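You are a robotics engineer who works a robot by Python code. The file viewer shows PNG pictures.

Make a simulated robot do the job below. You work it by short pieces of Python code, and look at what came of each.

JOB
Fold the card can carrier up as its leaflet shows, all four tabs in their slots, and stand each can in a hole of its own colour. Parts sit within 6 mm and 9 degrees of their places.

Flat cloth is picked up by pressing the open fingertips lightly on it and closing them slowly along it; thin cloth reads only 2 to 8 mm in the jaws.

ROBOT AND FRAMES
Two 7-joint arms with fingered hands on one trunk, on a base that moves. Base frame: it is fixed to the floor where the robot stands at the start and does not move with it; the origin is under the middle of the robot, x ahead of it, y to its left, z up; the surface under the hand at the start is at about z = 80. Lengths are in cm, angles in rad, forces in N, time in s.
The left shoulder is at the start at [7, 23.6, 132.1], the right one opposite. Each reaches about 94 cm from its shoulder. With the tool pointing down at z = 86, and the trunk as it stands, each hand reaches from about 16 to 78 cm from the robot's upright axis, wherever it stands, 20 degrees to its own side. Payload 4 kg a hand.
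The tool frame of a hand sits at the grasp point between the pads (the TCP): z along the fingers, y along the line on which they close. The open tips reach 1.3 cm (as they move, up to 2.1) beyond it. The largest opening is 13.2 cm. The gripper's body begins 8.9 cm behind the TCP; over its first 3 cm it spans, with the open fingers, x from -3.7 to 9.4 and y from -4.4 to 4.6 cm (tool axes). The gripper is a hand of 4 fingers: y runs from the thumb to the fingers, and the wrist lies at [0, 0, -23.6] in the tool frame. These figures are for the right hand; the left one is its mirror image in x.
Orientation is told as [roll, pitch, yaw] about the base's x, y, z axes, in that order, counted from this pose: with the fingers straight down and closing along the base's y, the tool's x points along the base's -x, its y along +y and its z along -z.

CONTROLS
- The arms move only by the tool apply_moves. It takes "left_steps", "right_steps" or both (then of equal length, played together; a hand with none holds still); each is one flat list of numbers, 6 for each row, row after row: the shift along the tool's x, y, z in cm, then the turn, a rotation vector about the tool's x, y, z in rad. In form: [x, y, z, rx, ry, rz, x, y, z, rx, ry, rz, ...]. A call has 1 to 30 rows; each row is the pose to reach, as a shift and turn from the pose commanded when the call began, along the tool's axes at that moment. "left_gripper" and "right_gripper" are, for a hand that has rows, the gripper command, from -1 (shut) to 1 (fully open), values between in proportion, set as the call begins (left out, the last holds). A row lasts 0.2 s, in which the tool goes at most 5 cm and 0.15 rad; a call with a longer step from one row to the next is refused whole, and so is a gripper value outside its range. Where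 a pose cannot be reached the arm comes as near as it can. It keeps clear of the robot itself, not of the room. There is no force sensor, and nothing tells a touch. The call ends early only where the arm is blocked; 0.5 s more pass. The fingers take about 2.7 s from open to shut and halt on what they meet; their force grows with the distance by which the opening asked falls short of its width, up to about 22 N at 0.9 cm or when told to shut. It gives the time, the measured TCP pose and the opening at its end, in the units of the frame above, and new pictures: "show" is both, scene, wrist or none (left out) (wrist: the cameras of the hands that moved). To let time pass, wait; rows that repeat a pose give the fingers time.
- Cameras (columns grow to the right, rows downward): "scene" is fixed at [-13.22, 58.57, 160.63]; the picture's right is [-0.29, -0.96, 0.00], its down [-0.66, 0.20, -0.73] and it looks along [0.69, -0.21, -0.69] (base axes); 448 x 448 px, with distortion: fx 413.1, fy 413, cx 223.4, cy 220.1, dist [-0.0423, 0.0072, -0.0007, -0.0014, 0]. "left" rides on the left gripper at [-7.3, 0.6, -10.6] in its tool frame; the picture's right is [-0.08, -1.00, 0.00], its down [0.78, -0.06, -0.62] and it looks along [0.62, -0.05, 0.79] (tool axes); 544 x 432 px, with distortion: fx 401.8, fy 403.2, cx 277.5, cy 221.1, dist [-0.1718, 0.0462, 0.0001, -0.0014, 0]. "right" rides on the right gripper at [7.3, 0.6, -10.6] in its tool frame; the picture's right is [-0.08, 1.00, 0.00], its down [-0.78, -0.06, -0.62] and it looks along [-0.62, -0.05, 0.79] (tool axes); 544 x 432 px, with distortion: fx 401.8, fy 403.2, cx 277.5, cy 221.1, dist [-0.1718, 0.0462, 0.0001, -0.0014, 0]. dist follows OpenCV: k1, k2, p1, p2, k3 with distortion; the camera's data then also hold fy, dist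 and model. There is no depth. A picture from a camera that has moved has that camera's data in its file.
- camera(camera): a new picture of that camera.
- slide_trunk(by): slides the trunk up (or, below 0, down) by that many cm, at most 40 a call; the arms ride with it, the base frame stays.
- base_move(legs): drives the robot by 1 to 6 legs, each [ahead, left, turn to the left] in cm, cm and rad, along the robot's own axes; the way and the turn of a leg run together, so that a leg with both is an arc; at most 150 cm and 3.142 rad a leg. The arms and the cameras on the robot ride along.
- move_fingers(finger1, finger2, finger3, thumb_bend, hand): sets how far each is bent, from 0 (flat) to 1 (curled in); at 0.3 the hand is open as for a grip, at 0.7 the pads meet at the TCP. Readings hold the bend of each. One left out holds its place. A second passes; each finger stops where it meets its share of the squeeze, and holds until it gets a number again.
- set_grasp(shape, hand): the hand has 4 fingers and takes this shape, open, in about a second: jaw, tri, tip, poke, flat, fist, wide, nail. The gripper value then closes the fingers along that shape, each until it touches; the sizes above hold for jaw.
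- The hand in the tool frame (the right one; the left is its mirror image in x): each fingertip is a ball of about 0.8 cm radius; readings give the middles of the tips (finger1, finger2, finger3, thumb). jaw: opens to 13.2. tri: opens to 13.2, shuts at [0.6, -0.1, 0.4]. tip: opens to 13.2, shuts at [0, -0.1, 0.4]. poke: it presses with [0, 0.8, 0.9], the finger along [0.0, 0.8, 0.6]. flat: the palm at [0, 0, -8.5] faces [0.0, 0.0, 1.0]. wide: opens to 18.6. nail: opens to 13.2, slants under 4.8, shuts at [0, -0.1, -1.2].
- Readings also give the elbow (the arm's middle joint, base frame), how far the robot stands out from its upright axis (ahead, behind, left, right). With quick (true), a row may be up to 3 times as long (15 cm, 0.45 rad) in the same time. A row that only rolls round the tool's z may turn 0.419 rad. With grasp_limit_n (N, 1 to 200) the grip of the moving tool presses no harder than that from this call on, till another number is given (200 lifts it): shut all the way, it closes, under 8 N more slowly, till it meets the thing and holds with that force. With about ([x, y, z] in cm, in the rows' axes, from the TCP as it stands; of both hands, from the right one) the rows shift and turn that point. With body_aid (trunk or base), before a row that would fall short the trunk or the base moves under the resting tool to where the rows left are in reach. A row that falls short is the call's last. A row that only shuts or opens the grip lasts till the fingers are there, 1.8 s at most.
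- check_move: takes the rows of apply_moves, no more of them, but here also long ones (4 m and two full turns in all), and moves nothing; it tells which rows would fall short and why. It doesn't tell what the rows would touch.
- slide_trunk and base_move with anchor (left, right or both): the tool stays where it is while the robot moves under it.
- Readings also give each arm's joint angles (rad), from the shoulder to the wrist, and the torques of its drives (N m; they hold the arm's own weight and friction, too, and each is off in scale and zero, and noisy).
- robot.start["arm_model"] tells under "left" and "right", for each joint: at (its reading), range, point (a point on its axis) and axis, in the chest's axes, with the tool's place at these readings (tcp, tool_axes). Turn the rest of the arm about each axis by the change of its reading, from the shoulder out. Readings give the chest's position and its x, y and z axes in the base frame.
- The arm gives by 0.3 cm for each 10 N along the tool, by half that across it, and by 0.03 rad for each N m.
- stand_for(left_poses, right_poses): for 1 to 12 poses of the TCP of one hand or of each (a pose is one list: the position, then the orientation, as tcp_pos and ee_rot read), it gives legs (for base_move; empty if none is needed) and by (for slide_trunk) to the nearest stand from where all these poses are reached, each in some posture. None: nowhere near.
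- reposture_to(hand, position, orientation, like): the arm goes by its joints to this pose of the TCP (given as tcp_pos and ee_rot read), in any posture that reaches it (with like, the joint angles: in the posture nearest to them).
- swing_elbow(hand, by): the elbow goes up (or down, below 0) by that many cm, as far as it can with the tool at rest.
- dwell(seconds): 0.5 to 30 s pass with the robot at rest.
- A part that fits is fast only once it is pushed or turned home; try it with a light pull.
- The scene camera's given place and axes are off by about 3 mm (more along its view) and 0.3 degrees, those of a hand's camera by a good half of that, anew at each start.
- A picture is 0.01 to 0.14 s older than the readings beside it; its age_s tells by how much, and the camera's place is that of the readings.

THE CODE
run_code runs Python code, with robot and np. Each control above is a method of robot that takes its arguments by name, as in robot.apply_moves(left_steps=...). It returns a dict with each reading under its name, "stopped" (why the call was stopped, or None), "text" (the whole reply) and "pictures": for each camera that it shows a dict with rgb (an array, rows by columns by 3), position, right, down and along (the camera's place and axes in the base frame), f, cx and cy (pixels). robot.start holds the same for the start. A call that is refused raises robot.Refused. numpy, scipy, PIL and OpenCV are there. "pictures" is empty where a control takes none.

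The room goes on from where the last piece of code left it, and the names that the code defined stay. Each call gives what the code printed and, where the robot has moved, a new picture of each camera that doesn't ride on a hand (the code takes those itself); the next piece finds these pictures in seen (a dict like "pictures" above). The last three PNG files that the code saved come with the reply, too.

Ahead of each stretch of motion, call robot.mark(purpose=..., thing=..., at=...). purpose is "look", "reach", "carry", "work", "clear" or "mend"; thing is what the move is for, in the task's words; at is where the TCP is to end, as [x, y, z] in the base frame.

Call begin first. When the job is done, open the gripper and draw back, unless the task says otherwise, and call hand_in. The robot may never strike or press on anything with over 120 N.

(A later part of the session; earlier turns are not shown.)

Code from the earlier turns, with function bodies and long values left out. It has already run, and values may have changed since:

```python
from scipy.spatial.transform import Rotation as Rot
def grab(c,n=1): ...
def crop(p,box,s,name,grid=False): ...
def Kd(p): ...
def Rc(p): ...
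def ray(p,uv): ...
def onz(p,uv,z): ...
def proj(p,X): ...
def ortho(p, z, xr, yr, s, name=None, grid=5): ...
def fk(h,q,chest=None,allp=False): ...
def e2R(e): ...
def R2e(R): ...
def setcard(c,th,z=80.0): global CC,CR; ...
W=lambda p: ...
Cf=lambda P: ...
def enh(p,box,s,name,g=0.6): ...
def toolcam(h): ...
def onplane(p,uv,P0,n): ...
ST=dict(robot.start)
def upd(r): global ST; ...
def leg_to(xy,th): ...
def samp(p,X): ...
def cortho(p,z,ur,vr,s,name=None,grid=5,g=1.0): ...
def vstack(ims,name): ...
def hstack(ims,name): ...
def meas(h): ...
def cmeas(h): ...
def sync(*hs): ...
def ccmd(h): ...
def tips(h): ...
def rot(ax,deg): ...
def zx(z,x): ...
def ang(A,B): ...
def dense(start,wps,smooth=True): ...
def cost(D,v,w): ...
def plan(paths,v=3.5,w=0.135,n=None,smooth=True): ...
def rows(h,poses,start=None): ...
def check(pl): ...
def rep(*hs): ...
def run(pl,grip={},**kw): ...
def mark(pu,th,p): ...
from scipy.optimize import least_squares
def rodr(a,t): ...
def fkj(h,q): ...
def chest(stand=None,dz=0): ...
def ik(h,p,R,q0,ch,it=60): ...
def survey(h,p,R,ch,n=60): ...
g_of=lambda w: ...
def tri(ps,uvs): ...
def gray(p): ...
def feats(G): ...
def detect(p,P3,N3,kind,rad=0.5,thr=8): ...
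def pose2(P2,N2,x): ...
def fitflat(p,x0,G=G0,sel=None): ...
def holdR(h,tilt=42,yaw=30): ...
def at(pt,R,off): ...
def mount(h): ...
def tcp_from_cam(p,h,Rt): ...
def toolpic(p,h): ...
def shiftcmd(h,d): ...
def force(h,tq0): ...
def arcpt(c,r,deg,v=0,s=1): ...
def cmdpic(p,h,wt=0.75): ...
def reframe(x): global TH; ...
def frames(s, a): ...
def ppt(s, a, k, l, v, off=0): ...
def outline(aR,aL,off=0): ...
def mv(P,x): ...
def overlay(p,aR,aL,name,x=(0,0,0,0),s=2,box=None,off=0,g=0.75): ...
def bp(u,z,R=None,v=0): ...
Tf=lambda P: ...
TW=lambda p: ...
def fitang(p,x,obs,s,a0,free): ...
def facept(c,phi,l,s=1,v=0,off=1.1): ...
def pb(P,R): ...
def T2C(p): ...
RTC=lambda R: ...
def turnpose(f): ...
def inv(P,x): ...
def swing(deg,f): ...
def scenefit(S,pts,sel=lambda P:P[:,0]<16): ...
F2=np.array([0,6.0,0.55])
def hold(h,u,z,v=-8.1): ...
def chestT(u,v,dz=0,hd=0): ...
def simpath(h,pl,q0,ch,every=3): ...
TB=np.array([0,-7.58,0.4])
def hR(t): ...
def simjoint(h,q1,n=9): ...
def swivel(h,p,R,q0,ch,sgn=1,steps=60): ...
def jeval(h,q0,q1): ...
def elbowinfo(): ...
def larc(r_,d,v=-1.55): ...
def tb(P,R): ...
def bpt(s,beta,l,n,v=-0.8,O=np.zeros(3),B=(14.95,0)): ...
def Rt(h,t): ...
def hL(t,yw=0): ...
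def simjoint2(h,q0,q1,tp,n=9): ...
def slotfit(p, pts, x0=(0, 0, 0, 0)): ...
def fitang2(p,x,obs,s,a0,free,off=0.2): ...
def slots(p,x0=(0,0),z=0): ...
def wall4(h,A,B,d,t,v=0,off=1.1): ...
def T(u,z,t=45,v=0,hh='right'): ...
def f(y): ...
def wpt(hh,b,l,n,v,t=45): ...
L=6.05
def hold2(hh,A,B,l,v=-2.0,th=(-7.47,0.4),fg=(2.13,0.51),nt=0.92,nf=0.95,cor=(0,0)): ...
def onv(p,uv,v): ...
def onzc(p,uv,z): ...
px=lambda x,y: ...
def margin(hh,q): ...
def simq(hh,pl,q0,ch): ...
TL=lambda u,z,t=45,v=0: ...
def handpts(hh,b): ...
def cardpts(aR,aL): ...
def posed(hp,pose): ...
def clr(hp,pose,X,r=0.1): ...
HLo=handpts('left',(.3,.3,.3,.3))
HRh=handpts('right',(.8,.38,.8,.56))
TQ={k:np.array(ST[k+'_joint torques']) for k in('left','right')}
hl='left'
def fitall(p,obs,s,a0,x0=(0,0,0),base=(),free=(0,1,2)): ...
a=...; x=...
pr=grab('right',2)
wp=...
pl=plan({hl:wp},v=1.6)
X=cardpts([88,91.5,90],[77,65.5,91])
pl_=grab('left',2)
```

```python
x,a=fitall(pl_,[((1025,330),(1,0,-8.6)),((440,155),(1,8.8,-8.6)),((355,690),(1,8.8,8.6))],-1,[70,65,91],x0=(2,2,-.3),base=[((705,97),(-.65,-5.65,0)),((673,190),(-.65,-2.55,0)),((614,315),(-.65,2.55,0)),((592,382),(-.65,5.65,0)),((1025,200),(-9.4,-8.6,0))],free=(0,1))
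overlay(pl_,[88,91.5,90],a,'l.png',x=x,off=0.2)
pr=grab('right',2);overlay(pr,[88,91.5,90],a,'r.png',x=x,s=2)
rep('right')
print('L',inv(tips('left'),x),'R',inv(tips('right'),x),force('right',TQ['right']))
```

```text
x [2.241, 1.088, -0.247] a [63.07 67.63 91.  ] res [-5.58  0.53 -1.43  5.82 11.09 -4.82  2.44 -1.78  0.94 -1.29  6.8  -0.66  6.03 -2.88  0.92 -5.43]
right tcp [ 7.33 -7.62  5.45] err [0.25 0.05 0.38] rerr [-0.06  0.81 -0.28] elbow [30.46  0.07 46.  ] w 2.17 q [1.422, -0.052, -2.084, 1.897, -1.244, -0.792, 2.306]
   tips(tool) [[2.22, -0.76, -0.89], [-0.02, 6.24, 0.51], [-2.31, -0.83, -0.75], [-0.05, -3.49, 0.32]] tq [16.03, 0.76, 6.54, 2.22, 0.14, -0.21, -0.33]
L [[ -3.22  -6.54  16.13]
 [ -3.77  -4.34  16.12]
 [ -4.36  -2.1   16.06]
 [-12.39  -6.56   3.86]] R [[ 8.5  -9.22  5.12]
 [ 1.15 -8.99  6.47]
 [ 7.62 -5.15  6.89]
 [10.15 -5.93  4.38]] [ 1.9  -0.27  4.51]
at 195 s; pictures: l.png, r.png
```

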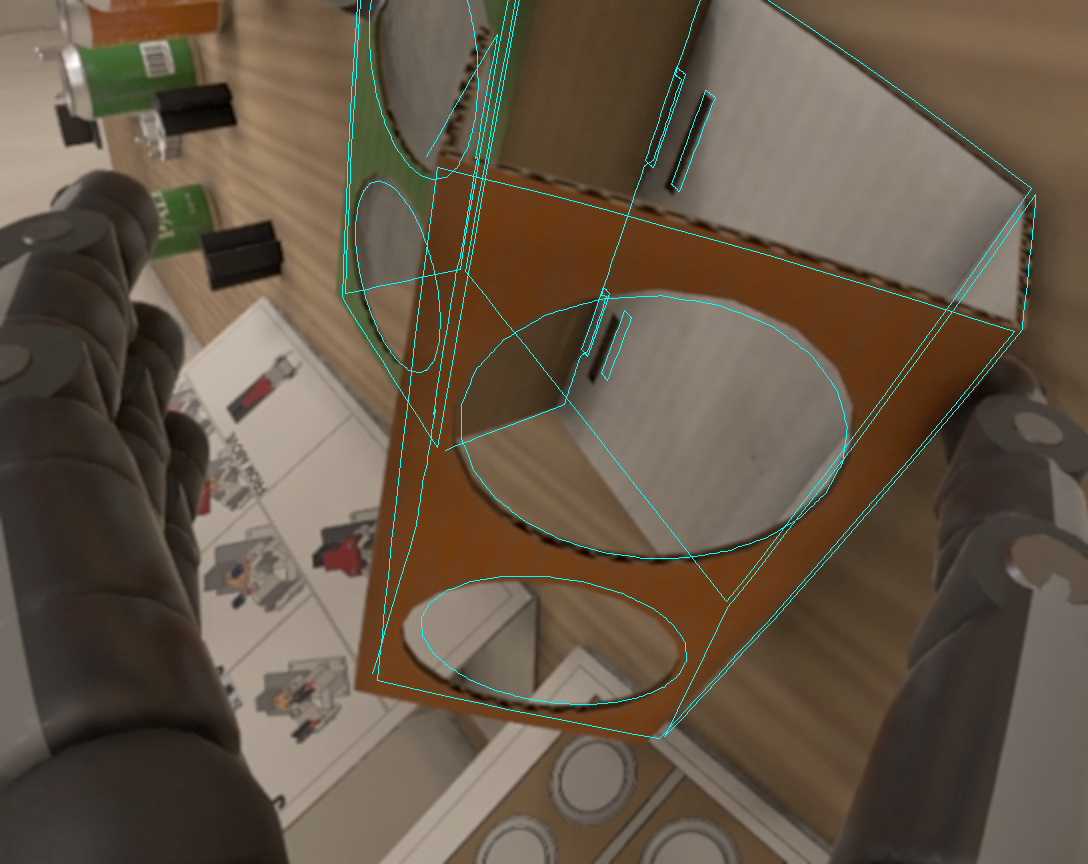

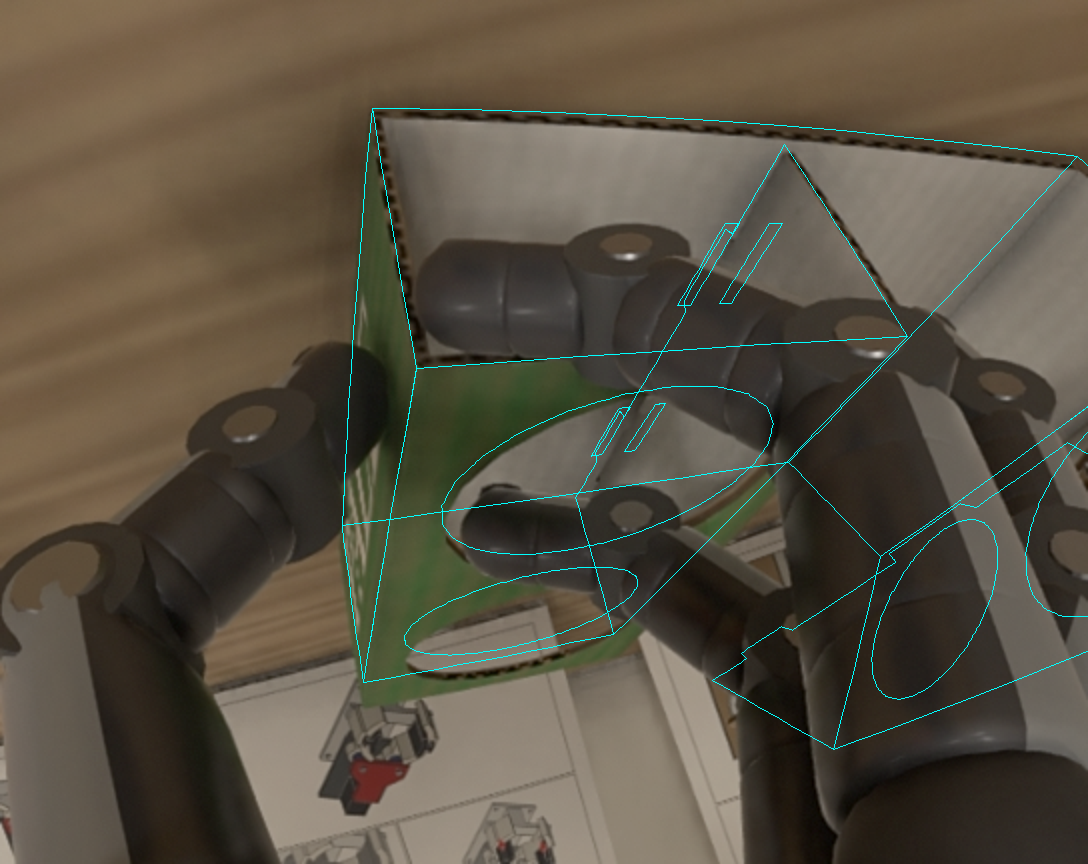

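```python
def mv6(P,y): return np.array(P,float)@Rot.from_rotvec(y[3:6]).as_matrix().T+y[:3]
oL=[((1025,330),(1,0,-8.6)),((440,155),(1,8.8,-8.6)),((355,690),(1,8.8,8.6))]
bL=[((705,97),(-.65,-5.65,0)),((673,190),(-.65,-2.55,0)),((614,315),(-.65,2.55,0)),((592,382),(-.65,5.65,0)),((1025,200),(-9.4,-8.6,0)),((556,408),(.45,8.4,0)),((337,290),(9.7,8.6,5.7))]
bR=[((378,113),(9.6,-8.6,-.2)),((420,368),(9.7,-8.6,5.7)),((362,707),(9.7,8.6,5.7)),((788,150),(.65,-8.33,0))]
def f(y):
    a=[y[6],y[7],91];r=[proj(pl_,W(mv6(ppt(-1,a,*m,0.2),y)))[0]-(np.array(uv)/2-.25) for uv,m in oL]
    r+=[proj(pl_,W(mv6(m,y)))[0]-(np.array(uv)/2-.25) for uv,m in bL]
    r+=[(proj(pr,W(mv6(m,y)+y[8:11]))[0]-(np.array(uv)/2-.25))*.7 for uv,m in bR]
    return np.concatenate(r+[y[8:11]*10])
o=least_squares(f,[2.2,1,0,0,0,-.25,63,66,0,0,0]);y6=o.x;print(np.round(y6,3).tolist(),o.fun)
print('corners',mv6([[9.4,-8.6,0],[9.4,8.6,0],[-9.4,8.6,0],[-9.4,-8.6,0]],y6))
Rm=Rot.from_rotvec(y6[3:6]).as_matrix()
print('L',(tips('left')-y6[:3])@Rm,'R',(tips('right')-y6[8:11]-y6[:3])@Rm)
ps=grab('scene',4);c=proj(ps,W([[0,0,0]]))[0]
enh(ps,(130,200,290,300),6,'s.png')
```

```text
[2.247, 1.142, 0.256, 0.043, 0.013, -0.253, 61.196, 67.342, -0.138, 0.255, 0.186] [-1.39  2.23  0.37 -0.65 -0.55  0.81  2.12 -0.3  -1.12  0.15  2.29  1.07  0.28 -0.87 -0.35 -1.9   0.82  0.55 -2.81  0.62 -1.99 -1.7   0.38  0.75
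  1.1  -0.56 -0.1  -0.51 -1.38  2.55  1.86]
corners [[ 9.19 -9.53 -0.27]
 [13.5   7.11  0.43]
 [-4.69 11.81  0.78]
 [-9.01 -4.82  0.08]]
L [[ -3.47  -5.96  16.07]
 [ -4.03  -3.77  15.96]
 [ -4.63  -1.53  15.79]
 [-12.41  -6.54   3.64]] R [[ 8.68 -9.23  5.22]
 [ 1.3  -9.    6.42]
 [ 7.73 -5.09  6.8 ]
 [10.31 -5.96  4.38]]
at 195 s; pictures: s.png
```

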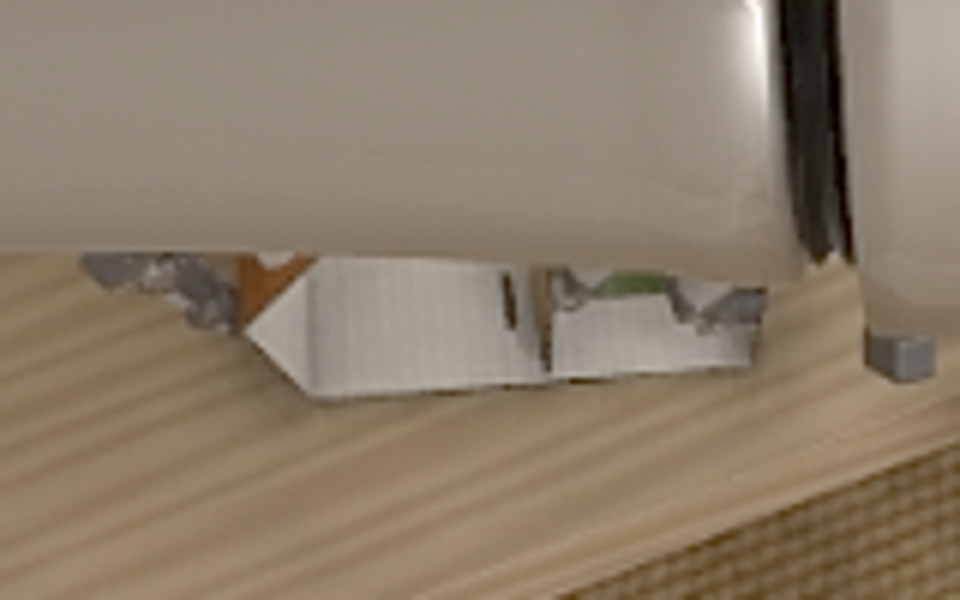

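```python
reframe([2.25,1.14,-0.253,0])
pL,RL=ccmd(hl);pR,RR=ccmd('right')
RH=Rt('right',14);poseR=(at([1.75,-1.5,6.6],RH,F2),RH)
wl=[(pL+[-1.0,0,-0.9],RL),(pL+[-1.6,0,-1.7],RL)]
mark('mend','card can carrier',poseR[0])
run({hl:wl+[wl[-1]]*2,'right':[(pR,RR),(pR+[0,0,0.5],RR),(pR+[0.3,-0.2,2],RR),(pR+[0.6,-0.2,3.6],RR)]})
upd(robot.move_fingers(finger1=0.38,finger3=0.38,hand='right'))
print(tips(hl),tips('right'))
pl_=grab('left',3);pr=grab('right',2)
overlay(pl_,[88,91.5,90],[44,66,91],'l.png');overlay(pr,[88,91.5,90],[44,66,91],'r.png',s=1.5)
print(simq('right',plan({'right':[(poseR[0]+[.5,0,2],RH),poseR]})['right'],ST['right_joint angles'],chest()))
print(simq(hl,plan({hl:[TL(13.8,2.2,48,-1.5),TL(11.1,4,55,-1.5),TL(10.6,4.2,18,-1.5)]})[hl],ST['left_joint angles'],chest()))
```

```text
left tcp [-9.82 -5.38  8.62] err [-0.05 -0.03 -0.11] rerr [-0.04 -0.07  0.1 ] elbow [-20.54 -35.01  45.19] w 13.2 q [1.36, 0.705, -1.991, 1.143, -0.773, 1.014, 0.269]
   tips(tool) [[-2.29, 7.41, 0.47], [-0.03, 7.41, 0.48], [2.29, 7.35, 0.5], [0.02, -7.68, 0.42]] tq [19.1, 1.6, 7.22, 0.02, 0.33, 0.8, 0.09]
right tcp [ 7.53 -7.54  8.57] err [ 0.05 -0.01 -0.1 ] rerr [-0.16  0.1  -0.02] elbow [25.94  5.5  50.4 ] w 2.06 q [1.559, -0.101, -2.091, 1.988, -1.276, -0.686, 2.435]
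   tips(tool) [[2.22, -0.76, -0.89], [0.0, 6.13, 0.52], [-2.31, -0.83, -0.75], [0.0, -3.31, 0.42]] tq [16.27, 1.01, 7.18, 1.8, -0.34, -0.31, -0.02]
[[ -4.74  -6.45  14.42]
 [ -5.3   -4.26  14.41]
 [ -5.9   -2.01  14.35]
 [-13.72  -6.39   2.07]] [[  5.25 -10.25   7.5 ]
 [  1.72  -9.37   9.47]
 [  4.38  -6.19   9.48]
 [ 10.42  -6.3    7.47]]
(array([ 1.49,  0.28, -2.01,  1.8 , -0.92, -0.3 ,  2.06]), 'e 0.0 margin 0.26 elbow u 35..46 z 48..51')
(array([ 1.57,  0.45, -2.09,  1.46, -0.92,  0.34,  0.45]), 'e 0.0 margin 0.28 elbow u -22..-16 z 45..51')
at 199 s; pictures: scene, l.png, r.png
```

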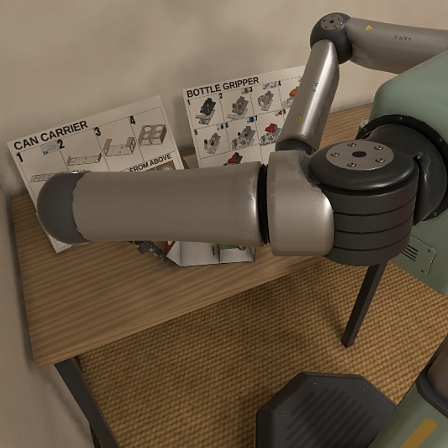

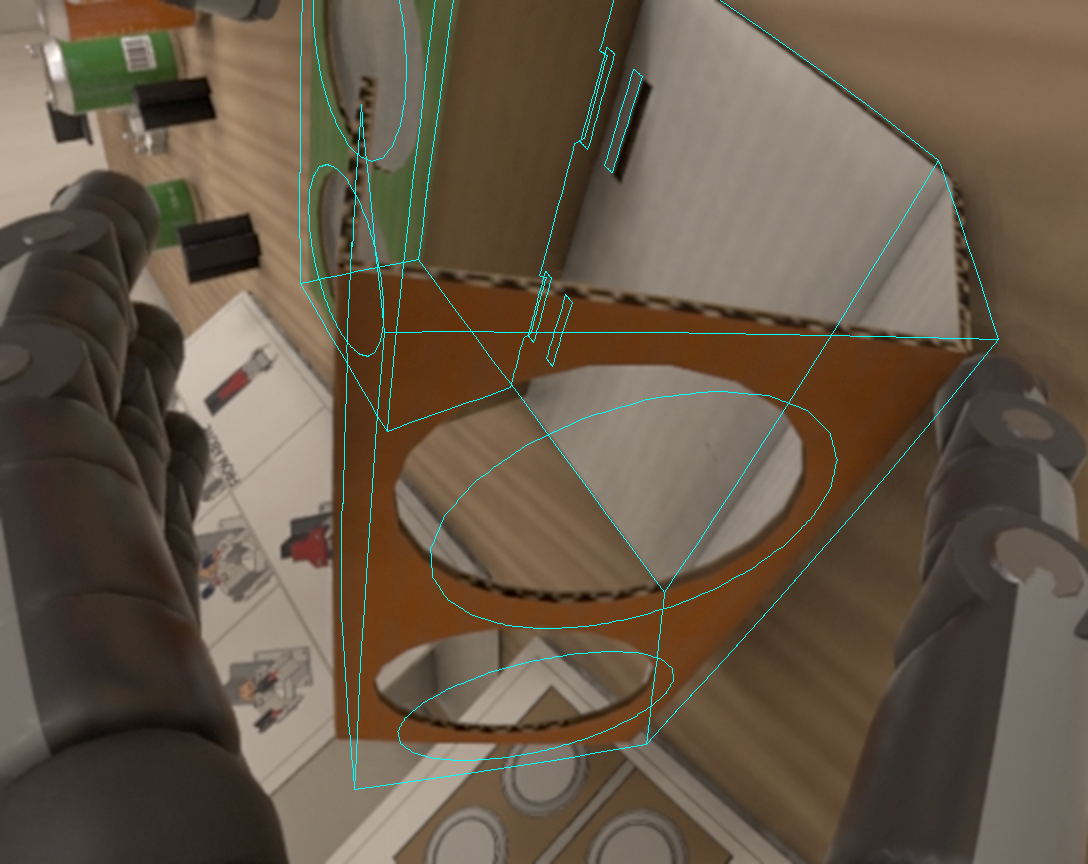

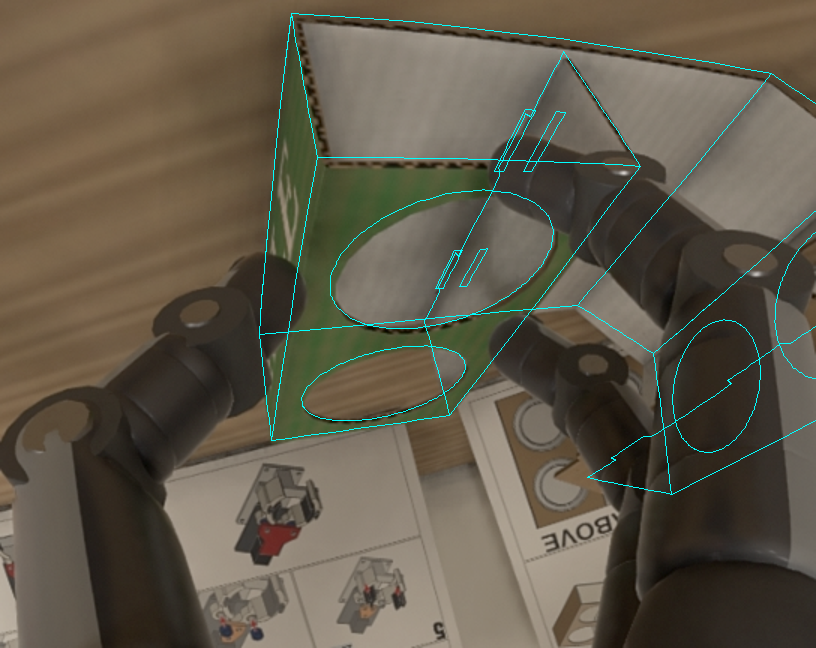

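```python
x,a=fitall(pl_,[((972,353),(1,0,-8.6)),((338,268),(1,8.8,-8.6)),((335,738),(1,8.8,8.6)),((366,78),(2,5.33,-8.33))],-1,[50,65,91],base=[((646,84),(-.65,-5.65,0)),((616,178),(-.65,-2.55,0)),((948,172),(-9.4,-8.6,0))])
reframe([x[0],x[1],x[2],0])
poseR=(at([1.75+0.15,-1.5,6.6],RH,F2),RH)
wr=[(poseR[0]+[0.7,-1.5,3.0],RH),(poseR[0]+[0.5,0,1.6],RH)]
wl=[wpt(hl,a[0]-6,4.4,-1.3,-4,52),wpt(hl,a[0]-4,4.4,-1.3,-1.5,50)]
pl=plan({'right':wr,hl:wl},v=1.6)
X=cardpts([88,91.5,90],a);HR3=handpts('right',(.38,.38,.38,.56))
print([(round(clr(HLo,p,X),1),round(clr(HRh,q,X),1),round(clr(HR3,q,X),1)) for p,q in zip(pl[hl],pl['right'])])
run(pl);print(ST['right_bend'],tips('right'),tips(hl))
pl_=grab('left',3);pr=grab('right',2)
overlay(pl_,[88,91.5,90],a,'l.png');overlay(pr,[88,91.5,90],a,'r.png',s=1.5);print(slots(pl_))
```

```text
x [-0.287, 0.122, -0.005] a [51.21 68.29 89.91] res [-0.3   1.79  0.   -0.65 -0.8   4.1   0.49 -3.84 -1.48 -0.95 -1.73 -0.02 -0.97  2.16]
[(np.float64(0.6), np.float64(1.3), np.float64(1.3)), (np.float64(0.6), np.float64(1.5), np.float64(1.5)), (np.float64(0.6), np.float64(1.6), np.float64(1.6)), (np.float64(0.6), np.float64(1.7), np.float64(1.7)), (np.float64(0.5), np.float64(1.7), np.float64(1.7)), (np.float64(0.4), np.float64(1.1), np.float64(1.1)), (np.float64(0.4), np.float64(0.8), np.float64(0.8))]
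right tcp [ 8.51 -1.49  7.39] err [0.15 0.01 0.11] rerr [-0.23 -0.02 -0.01] elbow [37.35 12.96 49.41] w 8.11 q [1.534, 0.302, -1.99, 1.868, -0.953, -0.288, 2.105]
   tips(tool) [[2.27, 6.1, 0.51], [0.0, 6.13, 0.52], [-2.29, 6.08, 0.5], [0.01, -3.19, 0.37]] tq [18.98, 2.14, 7.78, 1.94, 0.55, -0.03, 0.02]
left tcp [-8.63 -1.61  8.51] err [ 0.15 -0.11  0.1 ] rerr [-0.29  0.1  -0.27] elbow [-14.99 -24.98  46.59] w 13.2 q [1.473, 0.377, -2.311, 0.873, -0.723, 1.255, 0.182]
   tips(tool) [[-2.29, 7.41, 0.47], [-0.03, 7.41, 0.48], [2.29, 7.35, 0.5], [0.02, -7.68, 0.42]] tq [21.73, 1.01, 5.05, -2.65, 0.15, 0.8, 0.04]
[0.38, 0.38, 0.38, 0.56] [[ 2.46 -3.76  8.38]
 [ 2.43 -1.49  8.37]
 [ 2.49  0.8   8.36]
 [11.51 -1.51  6.26]] [[ -3.5   -3.9   13.89]
 [ -3.49  -1.64  13.87]
 [ -3.5    0.68  13.8 ]
 [-13.25  -1.6    2.36]]
{}
at 200 s; pictures: scene, l.png, r.png
```

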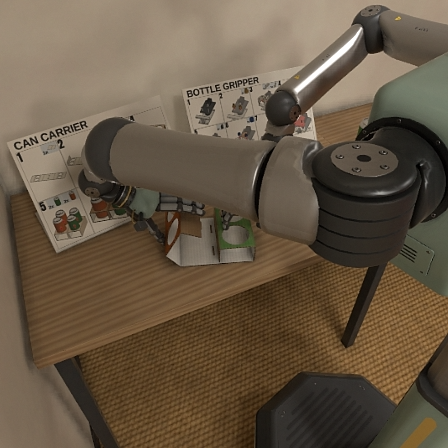

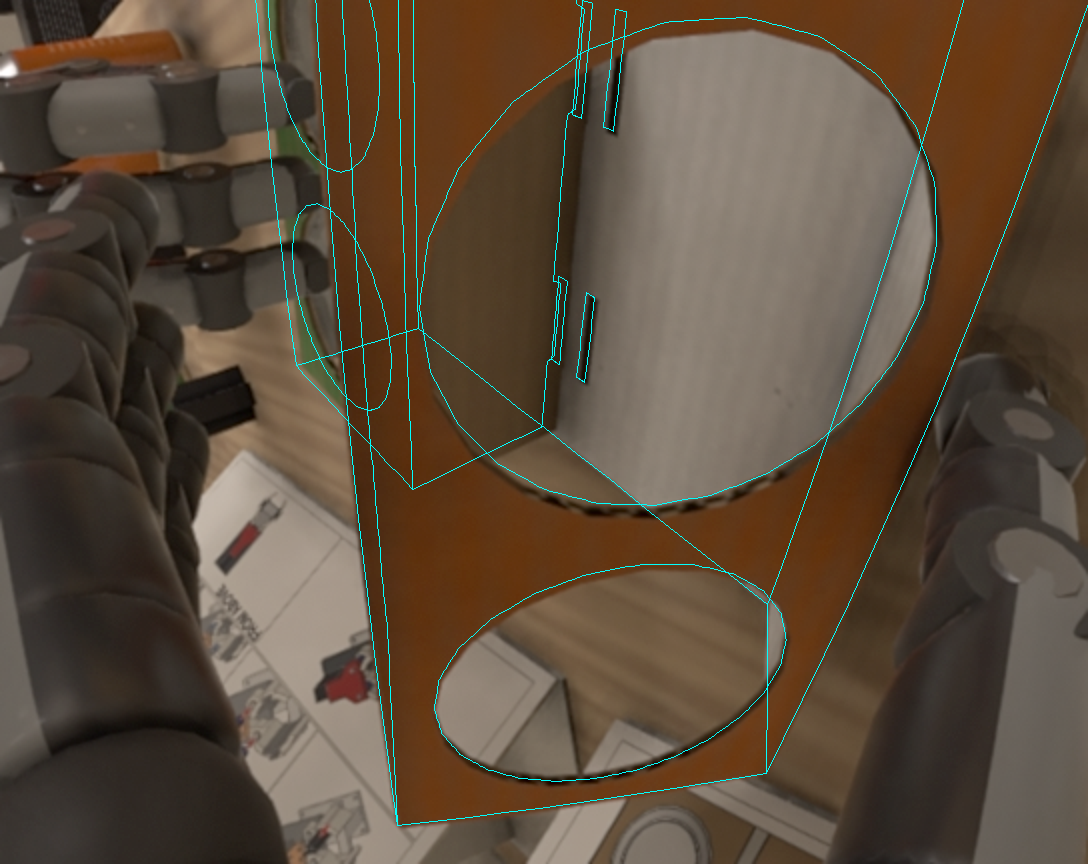

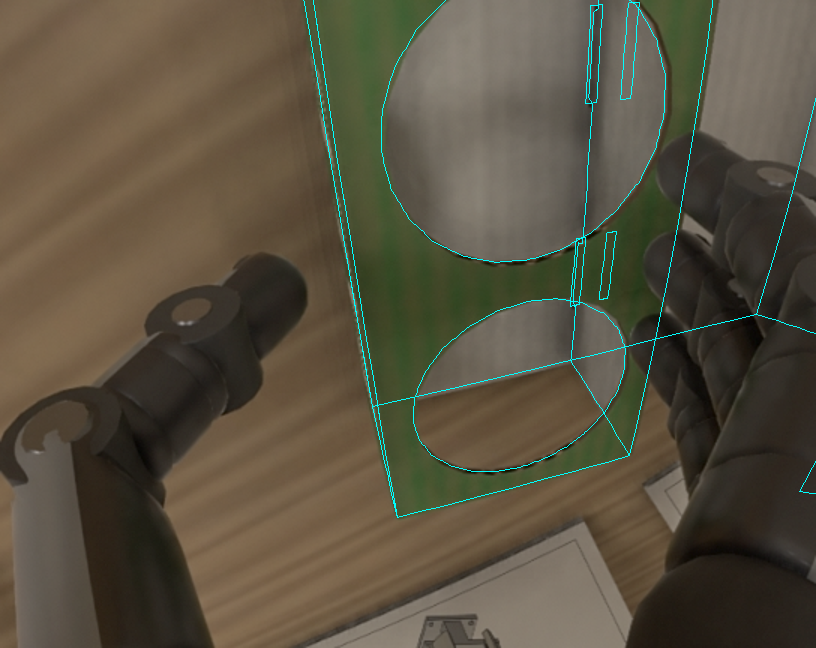

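```python
pR,RR=ccmd('right');TQ['right']=np.array(ST['right_joint torques'])
mark('work','left wall of the card can carrier',wpt(hl,77,4.25,-0.65,-1.5,53)[0])
run({'right':[(pR+d,RR) for d in([-0.5,0,-0.8],[-0.8,0,-1.5],[-0.85,0,-2.1],[-0.85,0,-2.5])]});print('F',force('right',TQ['right']),tips('right'))
wp=[wpt(hl,b,l,n,-1.5,t) for b,l,n,t in((51,4.4,-0.95,50),(59,4.35,-0.75,51),(68,4.3,-0.65,52),(77,4.25,-0.6,53))]
run(plan({hl:wp},v=0.8));print(tips(hl))
pl_=grab('left',3)
overlay(pl_,[88,91.5,90],[77,68.3,90],'l.png',off=0.2);print(slots(pl_))
```

```text
right tcp [ 7.66 -1.47  5.29] err [0.15 0.03 0.51] rerr [-0.23  1.36 -0.18] elbow [37.61 13.06 47.66] w 8.1 q [1.485, 0.291, -2.004, 1.815, -0.899, -0.319, 2.053]
   tips(tool) [[2.27, 6.1, 0.51], [0.0, 6.13, 0.52], [-2.29, 6.08, 0.5], [0.01, -3.19, 0.37]] tq [14.63, 0.74, 5.04, 1.86, 0.21, 0.47, -0.11]
F [ 2.18  1.95 10.98] [[ 1.63 -3.72  6.42]
 [ 1.61 -1.45  6.41]
 [ 1.67  0.84  6.41]
 [10.64 -1.5   4.09]]
left tcp [-6.95 -1.82 10.25] err [-0.25 -0.32 -0.05] rerr [-0.11  0.12  0.01] elbow [-16.03 -25.99  47.45] w 13.19 q [1.489, 0.412, -2.255, 0.949, -0.749, 1.241, 0.195]
   tips(tool) [[-2.29, 7.41, 0.47], [-0.03, 7.41, 0.48], [2.29, 7.35, 0.5], [-0.01, -7.88, 0.21]] tq [23.29, -0.84, 7.2, -0.46, 0.39, 2.34, 0.03]
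[[ -2.1   -4.09  15.88]
 [ -2.1   -1.83  15.87]
 [ -2.12   0.49  15.8 ]
 [-11.54  -1.84   3.84]]
{}
at 204 s; pictures: scene, l.png
```

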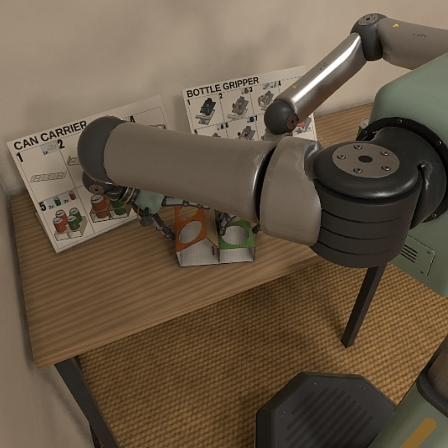

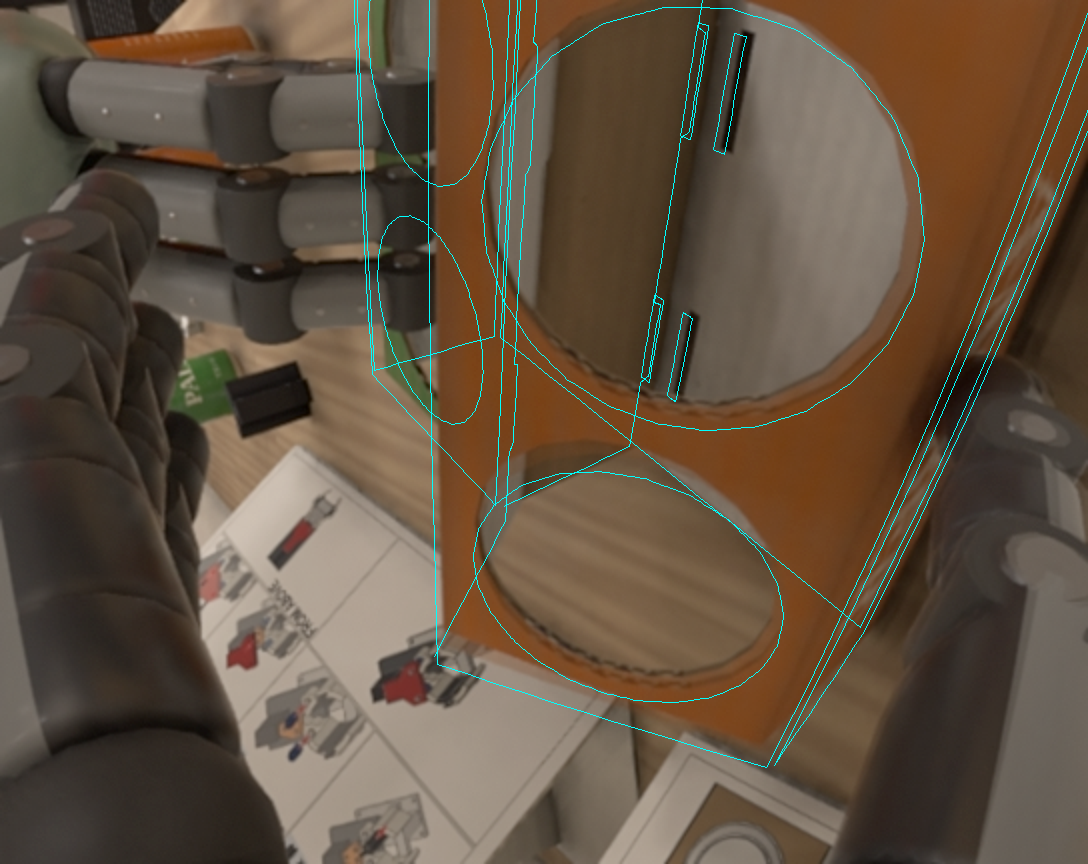

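```python
pl_=grab('left',3)
overlay(pl_,[88,91.5,90],[81,68.3,90],'l.png',off=0.2,x=(-.15,0,0,0));print(slots(pl_,(-.1,0)))
```

```text
{}
at 204 s; pictures: l.png
```

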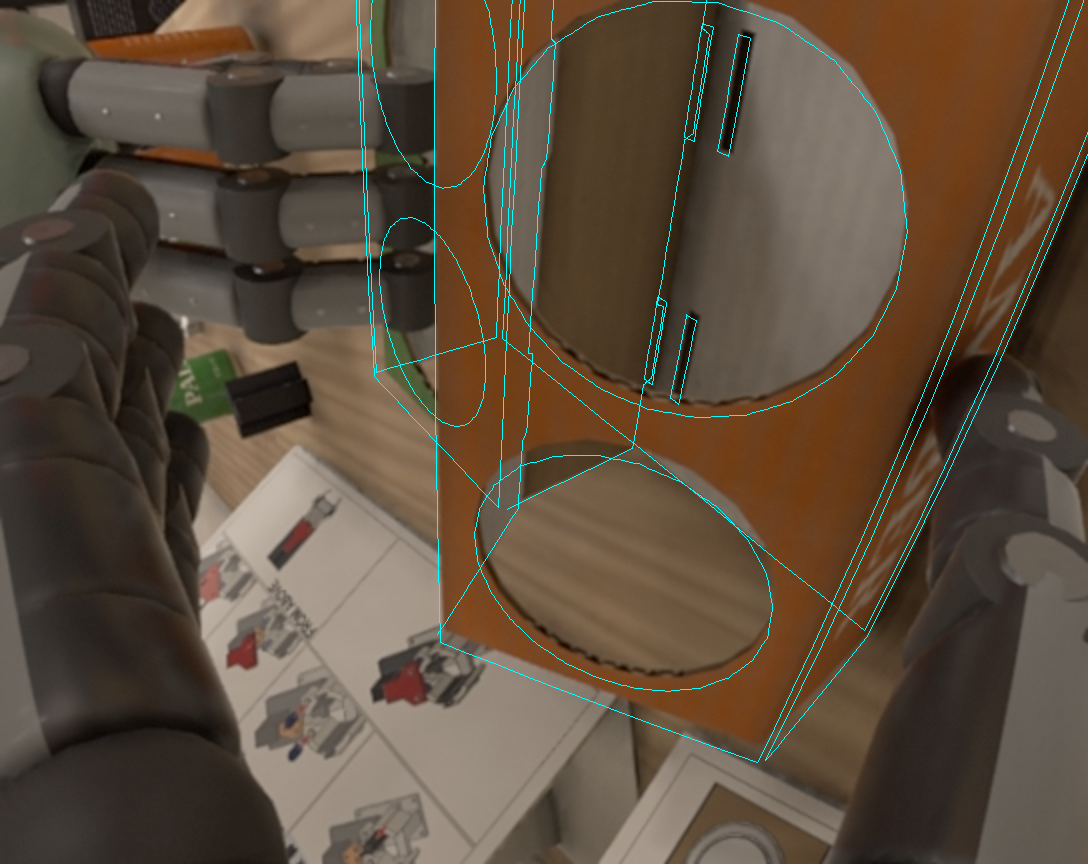

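```python
reframe([-0.15,-0.1,0,0])
mark('work','left tabs into their slots',TL(10.6,4.2,18,-1.5)[0])
upd(robot.move_fingers(finger1=0.62,finger2=0.62,finger3=0.62,hand='left'));print(ST['left_bend'])
pL,RL=ccmd(hl);t=pL+RL@TB;print(t)
run({hl:[tb(t+[-0.1*i,0.05*i,0],Rt(hl,53-i)) for i in(1,2,3)]})
print(ST['left_bend'],tips(hl))
pl_=grab('left',1)
overlay(pl_,[88,91.5,90],[78,68.5,90],'l.png',off=0.2)
```

```text
[0.53, 0.53, 0.53, 0.33]
[-10.79  -1.4    4.01]
left tcp [-6.5  -1.4  10.05] err [ 0.02 -0.15 -0.02] rerr [-0.4  -0.02  0.02] elbow [-15.86 -26.05  47.89] w 8.0 q [1.506, 0.415, -2.248, 0.986, -0.768, 1.176, 0.206]
   tips(tool) [[-2.3, 2.2, 0.56], [0.07, 2.17, 0.45], [2.27, 2.19, 0.53], [-0.03, -7.11, 0.52]] tq [22.87, -1.72, 7.52, -1.44, 0.65, 1.62, -0.03]
[0.62, 0.62, 0.62, 0.34] [[ -4.66  -3.69  11.39]
 [ -4.76  -1.32  11.42]
 [ -4.69   0.88  11.37]
 [-10.67  -1.47   4.27]]
at 206 s; pictures: scene, l.png
```

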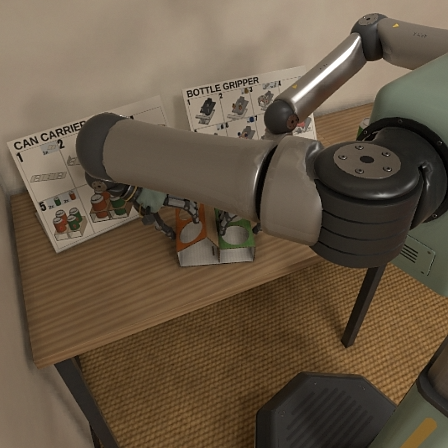

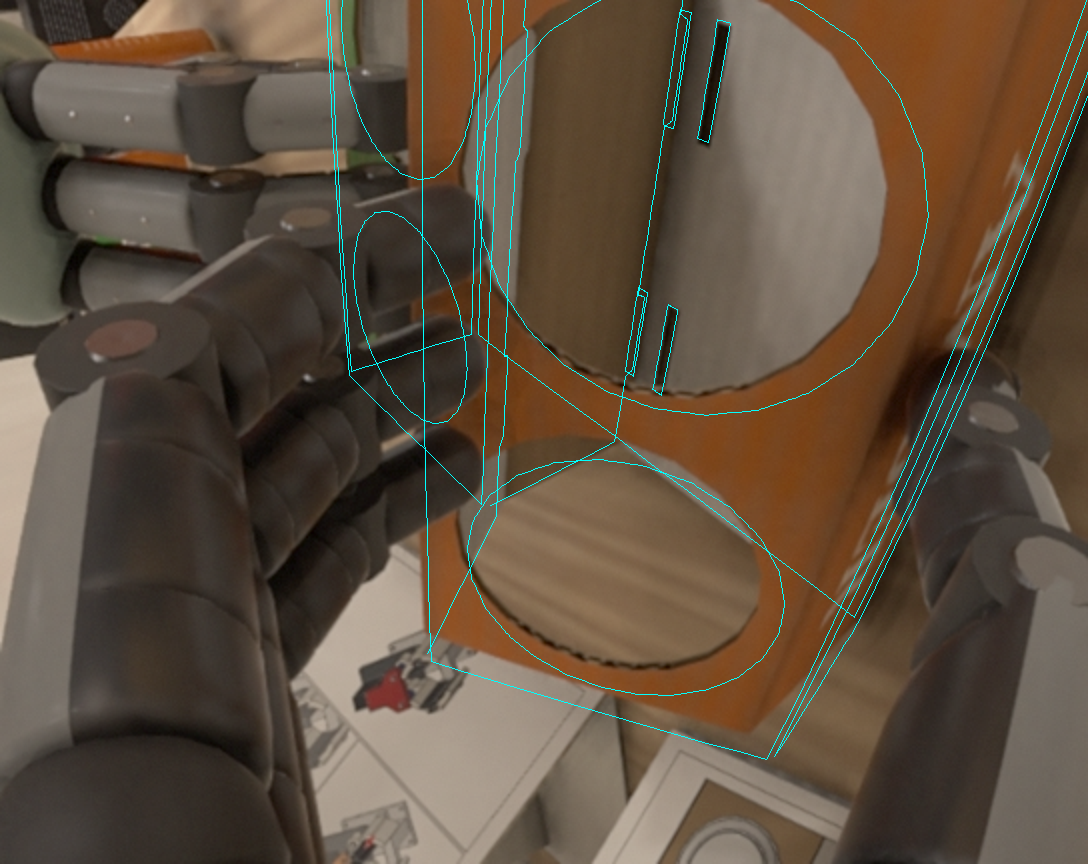

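```python
kwl=dict(th=(-7.13,0.5),fg=(2.19,0.52),v=-1.4)
S=((80,68,4.3),(76,74,4.3),(76,82,4.25),(78,88,4.2),(80.5,90.5,4.2),(82,91,4.2))
HL3=handpts('left',(.62,.62,.62,.3));PRh=posed(HR3,cmeas('right'))
for A,B,l in S+((88,92,4.2),): o=hold2(hl,A,B,l,**kwl);print(A,B,o[1:],'hand gap %.1f'%clr(HL3,o[0],PRh,.95))
wp=[hold2(hl,A,B,l,**kwl)[0] for A,B,l in S]
run(plan({hl:wp},v=1.4,w=0.08));print(tips(hl),ST['left_bend'])
pl_=grab('left',1);ps=grab('scene',4)
overlay(pl_,[88,91.5,90],[82,91,90],'l.png',off=0.0)
overlay(ps,[88,91.5,90],[82,91,90],'s.png',s=8,box=(160,190,280,280))
```

```text
80 68 (7.8302296579338355, np.float64(43.035274183342906), array([-0.25,  5.46])) hand gap 4.8
76 74 (7.895807943439727, np.float64(41.87323633588164), array([0.14, 5.01])) hand gap 4.9
76 82 (7.986222799523696, np.float64(35.203475675279044), array([0.29, 3.54])) hand gap 4.0
78 88 (8.073534240653172, np.float64(28.20123051370587), array([0.46, 2.15])) hand gap 3.0
80.5 90.5 (8.121546864474412, np.float64(23.460645439752636), array([0.55, 1.32])) hand gap 2.2
82 91 (8.131415750966788, np.float64(21.51061082869017), array([0.56, 1.01])) hand gap 1.8
88 92 (8.151416197328553, np.float64(14.608590116697084), array([ 0.6 , -0.08])) hand gap 0.7
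left tcp [-4.87 -1.18  7.78] err [-0.42  0.22  0.67] rerr [0.28 1.11 0.25] elbow [-16.7  -26.81  51.78] w 8.7 q [1.63, 0.459, -2.164, 1.431, -0.862, 0.45, 0.429]
   tips(tool) [[-2.3, 2.2, 0.56], [0.07, 2.17, 0.45], [2.27, 2.19, 0.53], [-0.03, -7.75, 0.13]] tq [12.17, -4.47, 6.64, 4.05, 1.39, 3.01, 0.01]
[[ -2.6   -3.47   8.01]
 [ -2.67  -1.1    8.11]
 [ -2.64   1.1    8.06]
 [-12.08  -1.23   4.96]] [0.62, 0.62, 0.61, 0.33]
at 209 s; pictures: scene, l.png, s.png
```

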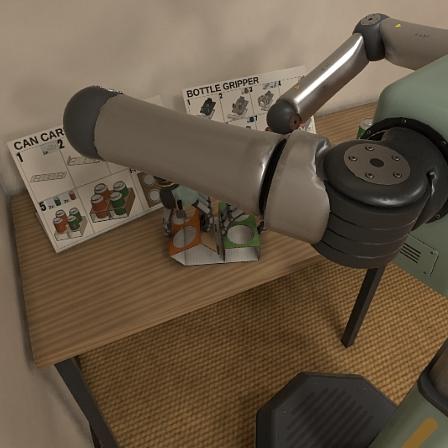

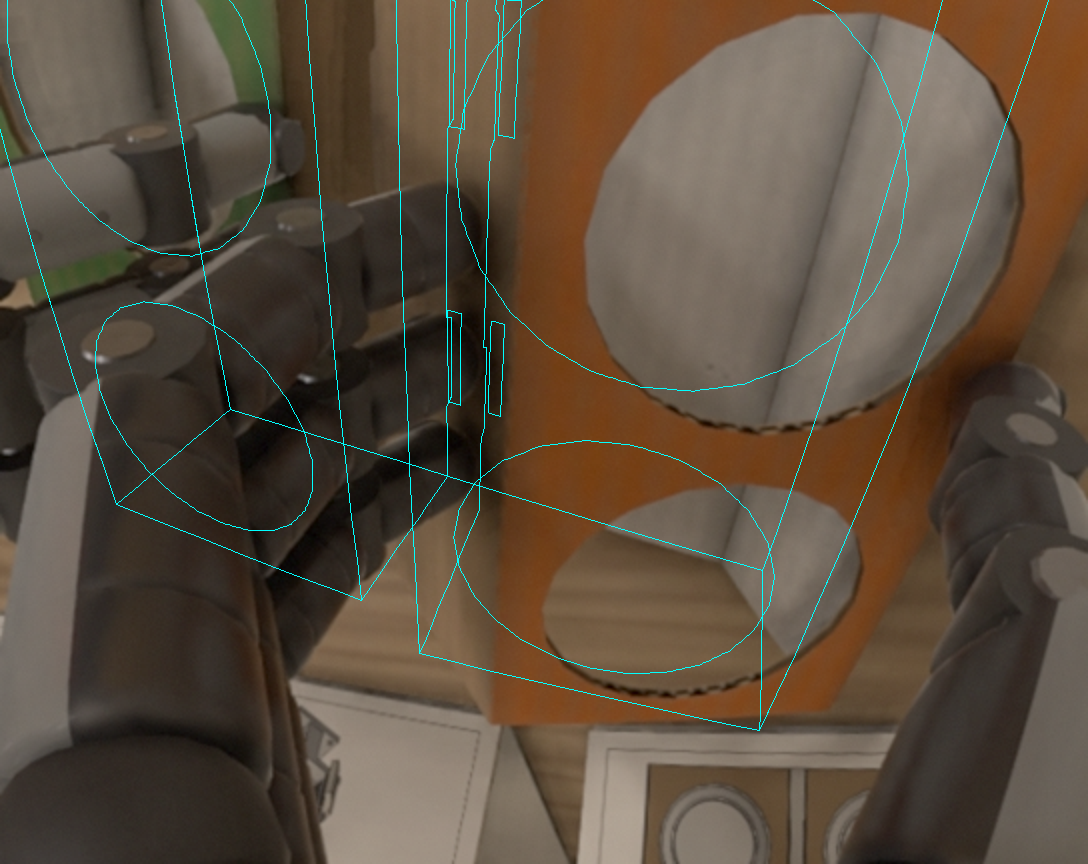

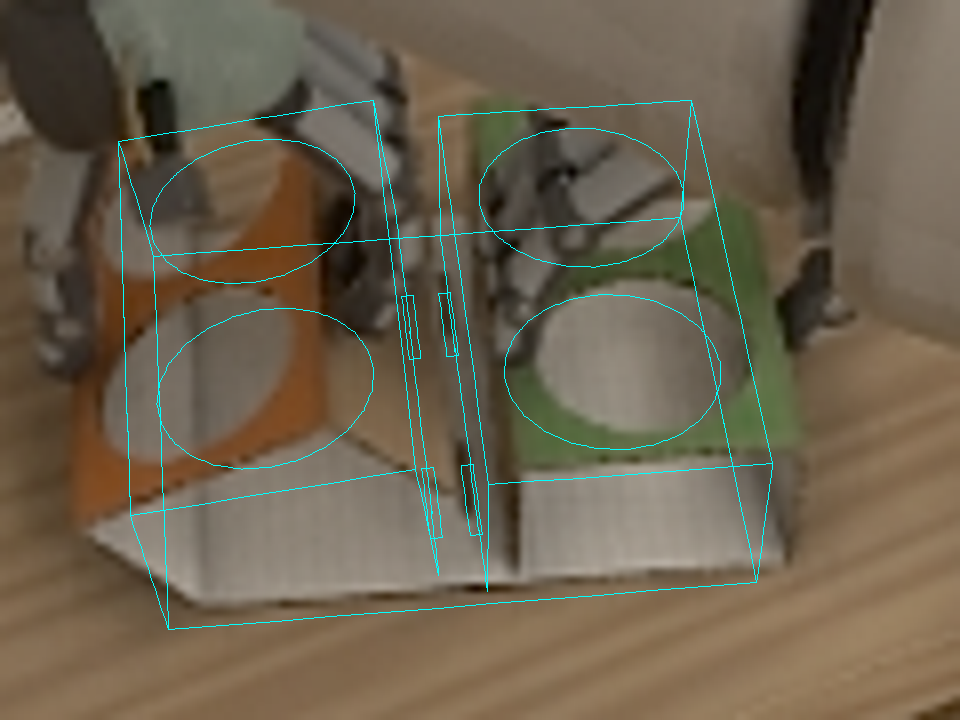

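```python
pl_=grab('left',3);pr=grab('right',3)
x,a=fitall(pl_,[((829,708),(1,0,8.6)),((493,723),(1,8.8,8.6))],-1,[65,85,80],base=[((725,570),(-9.4,8.6,0))],free=(0,1))
overlay(pl_,[88,91.5,90],a,'l.png',off=0.2,x=x)
overlay(pr,[88,91.5,90],a,'r.png',off=0.2,x=x)
ps=grab('scene',8);enh(ps,(160,215,270,275),9,'s.png',0.7)
```

```text
x [3.093, 3.421, 0.277] a [ 51.43 114.64  80.  ] res [ 0.43 -0.49 -0.68 -0.13  0.2   0.88]
at 209 s; pictures: l.png, r.png, s.png
```

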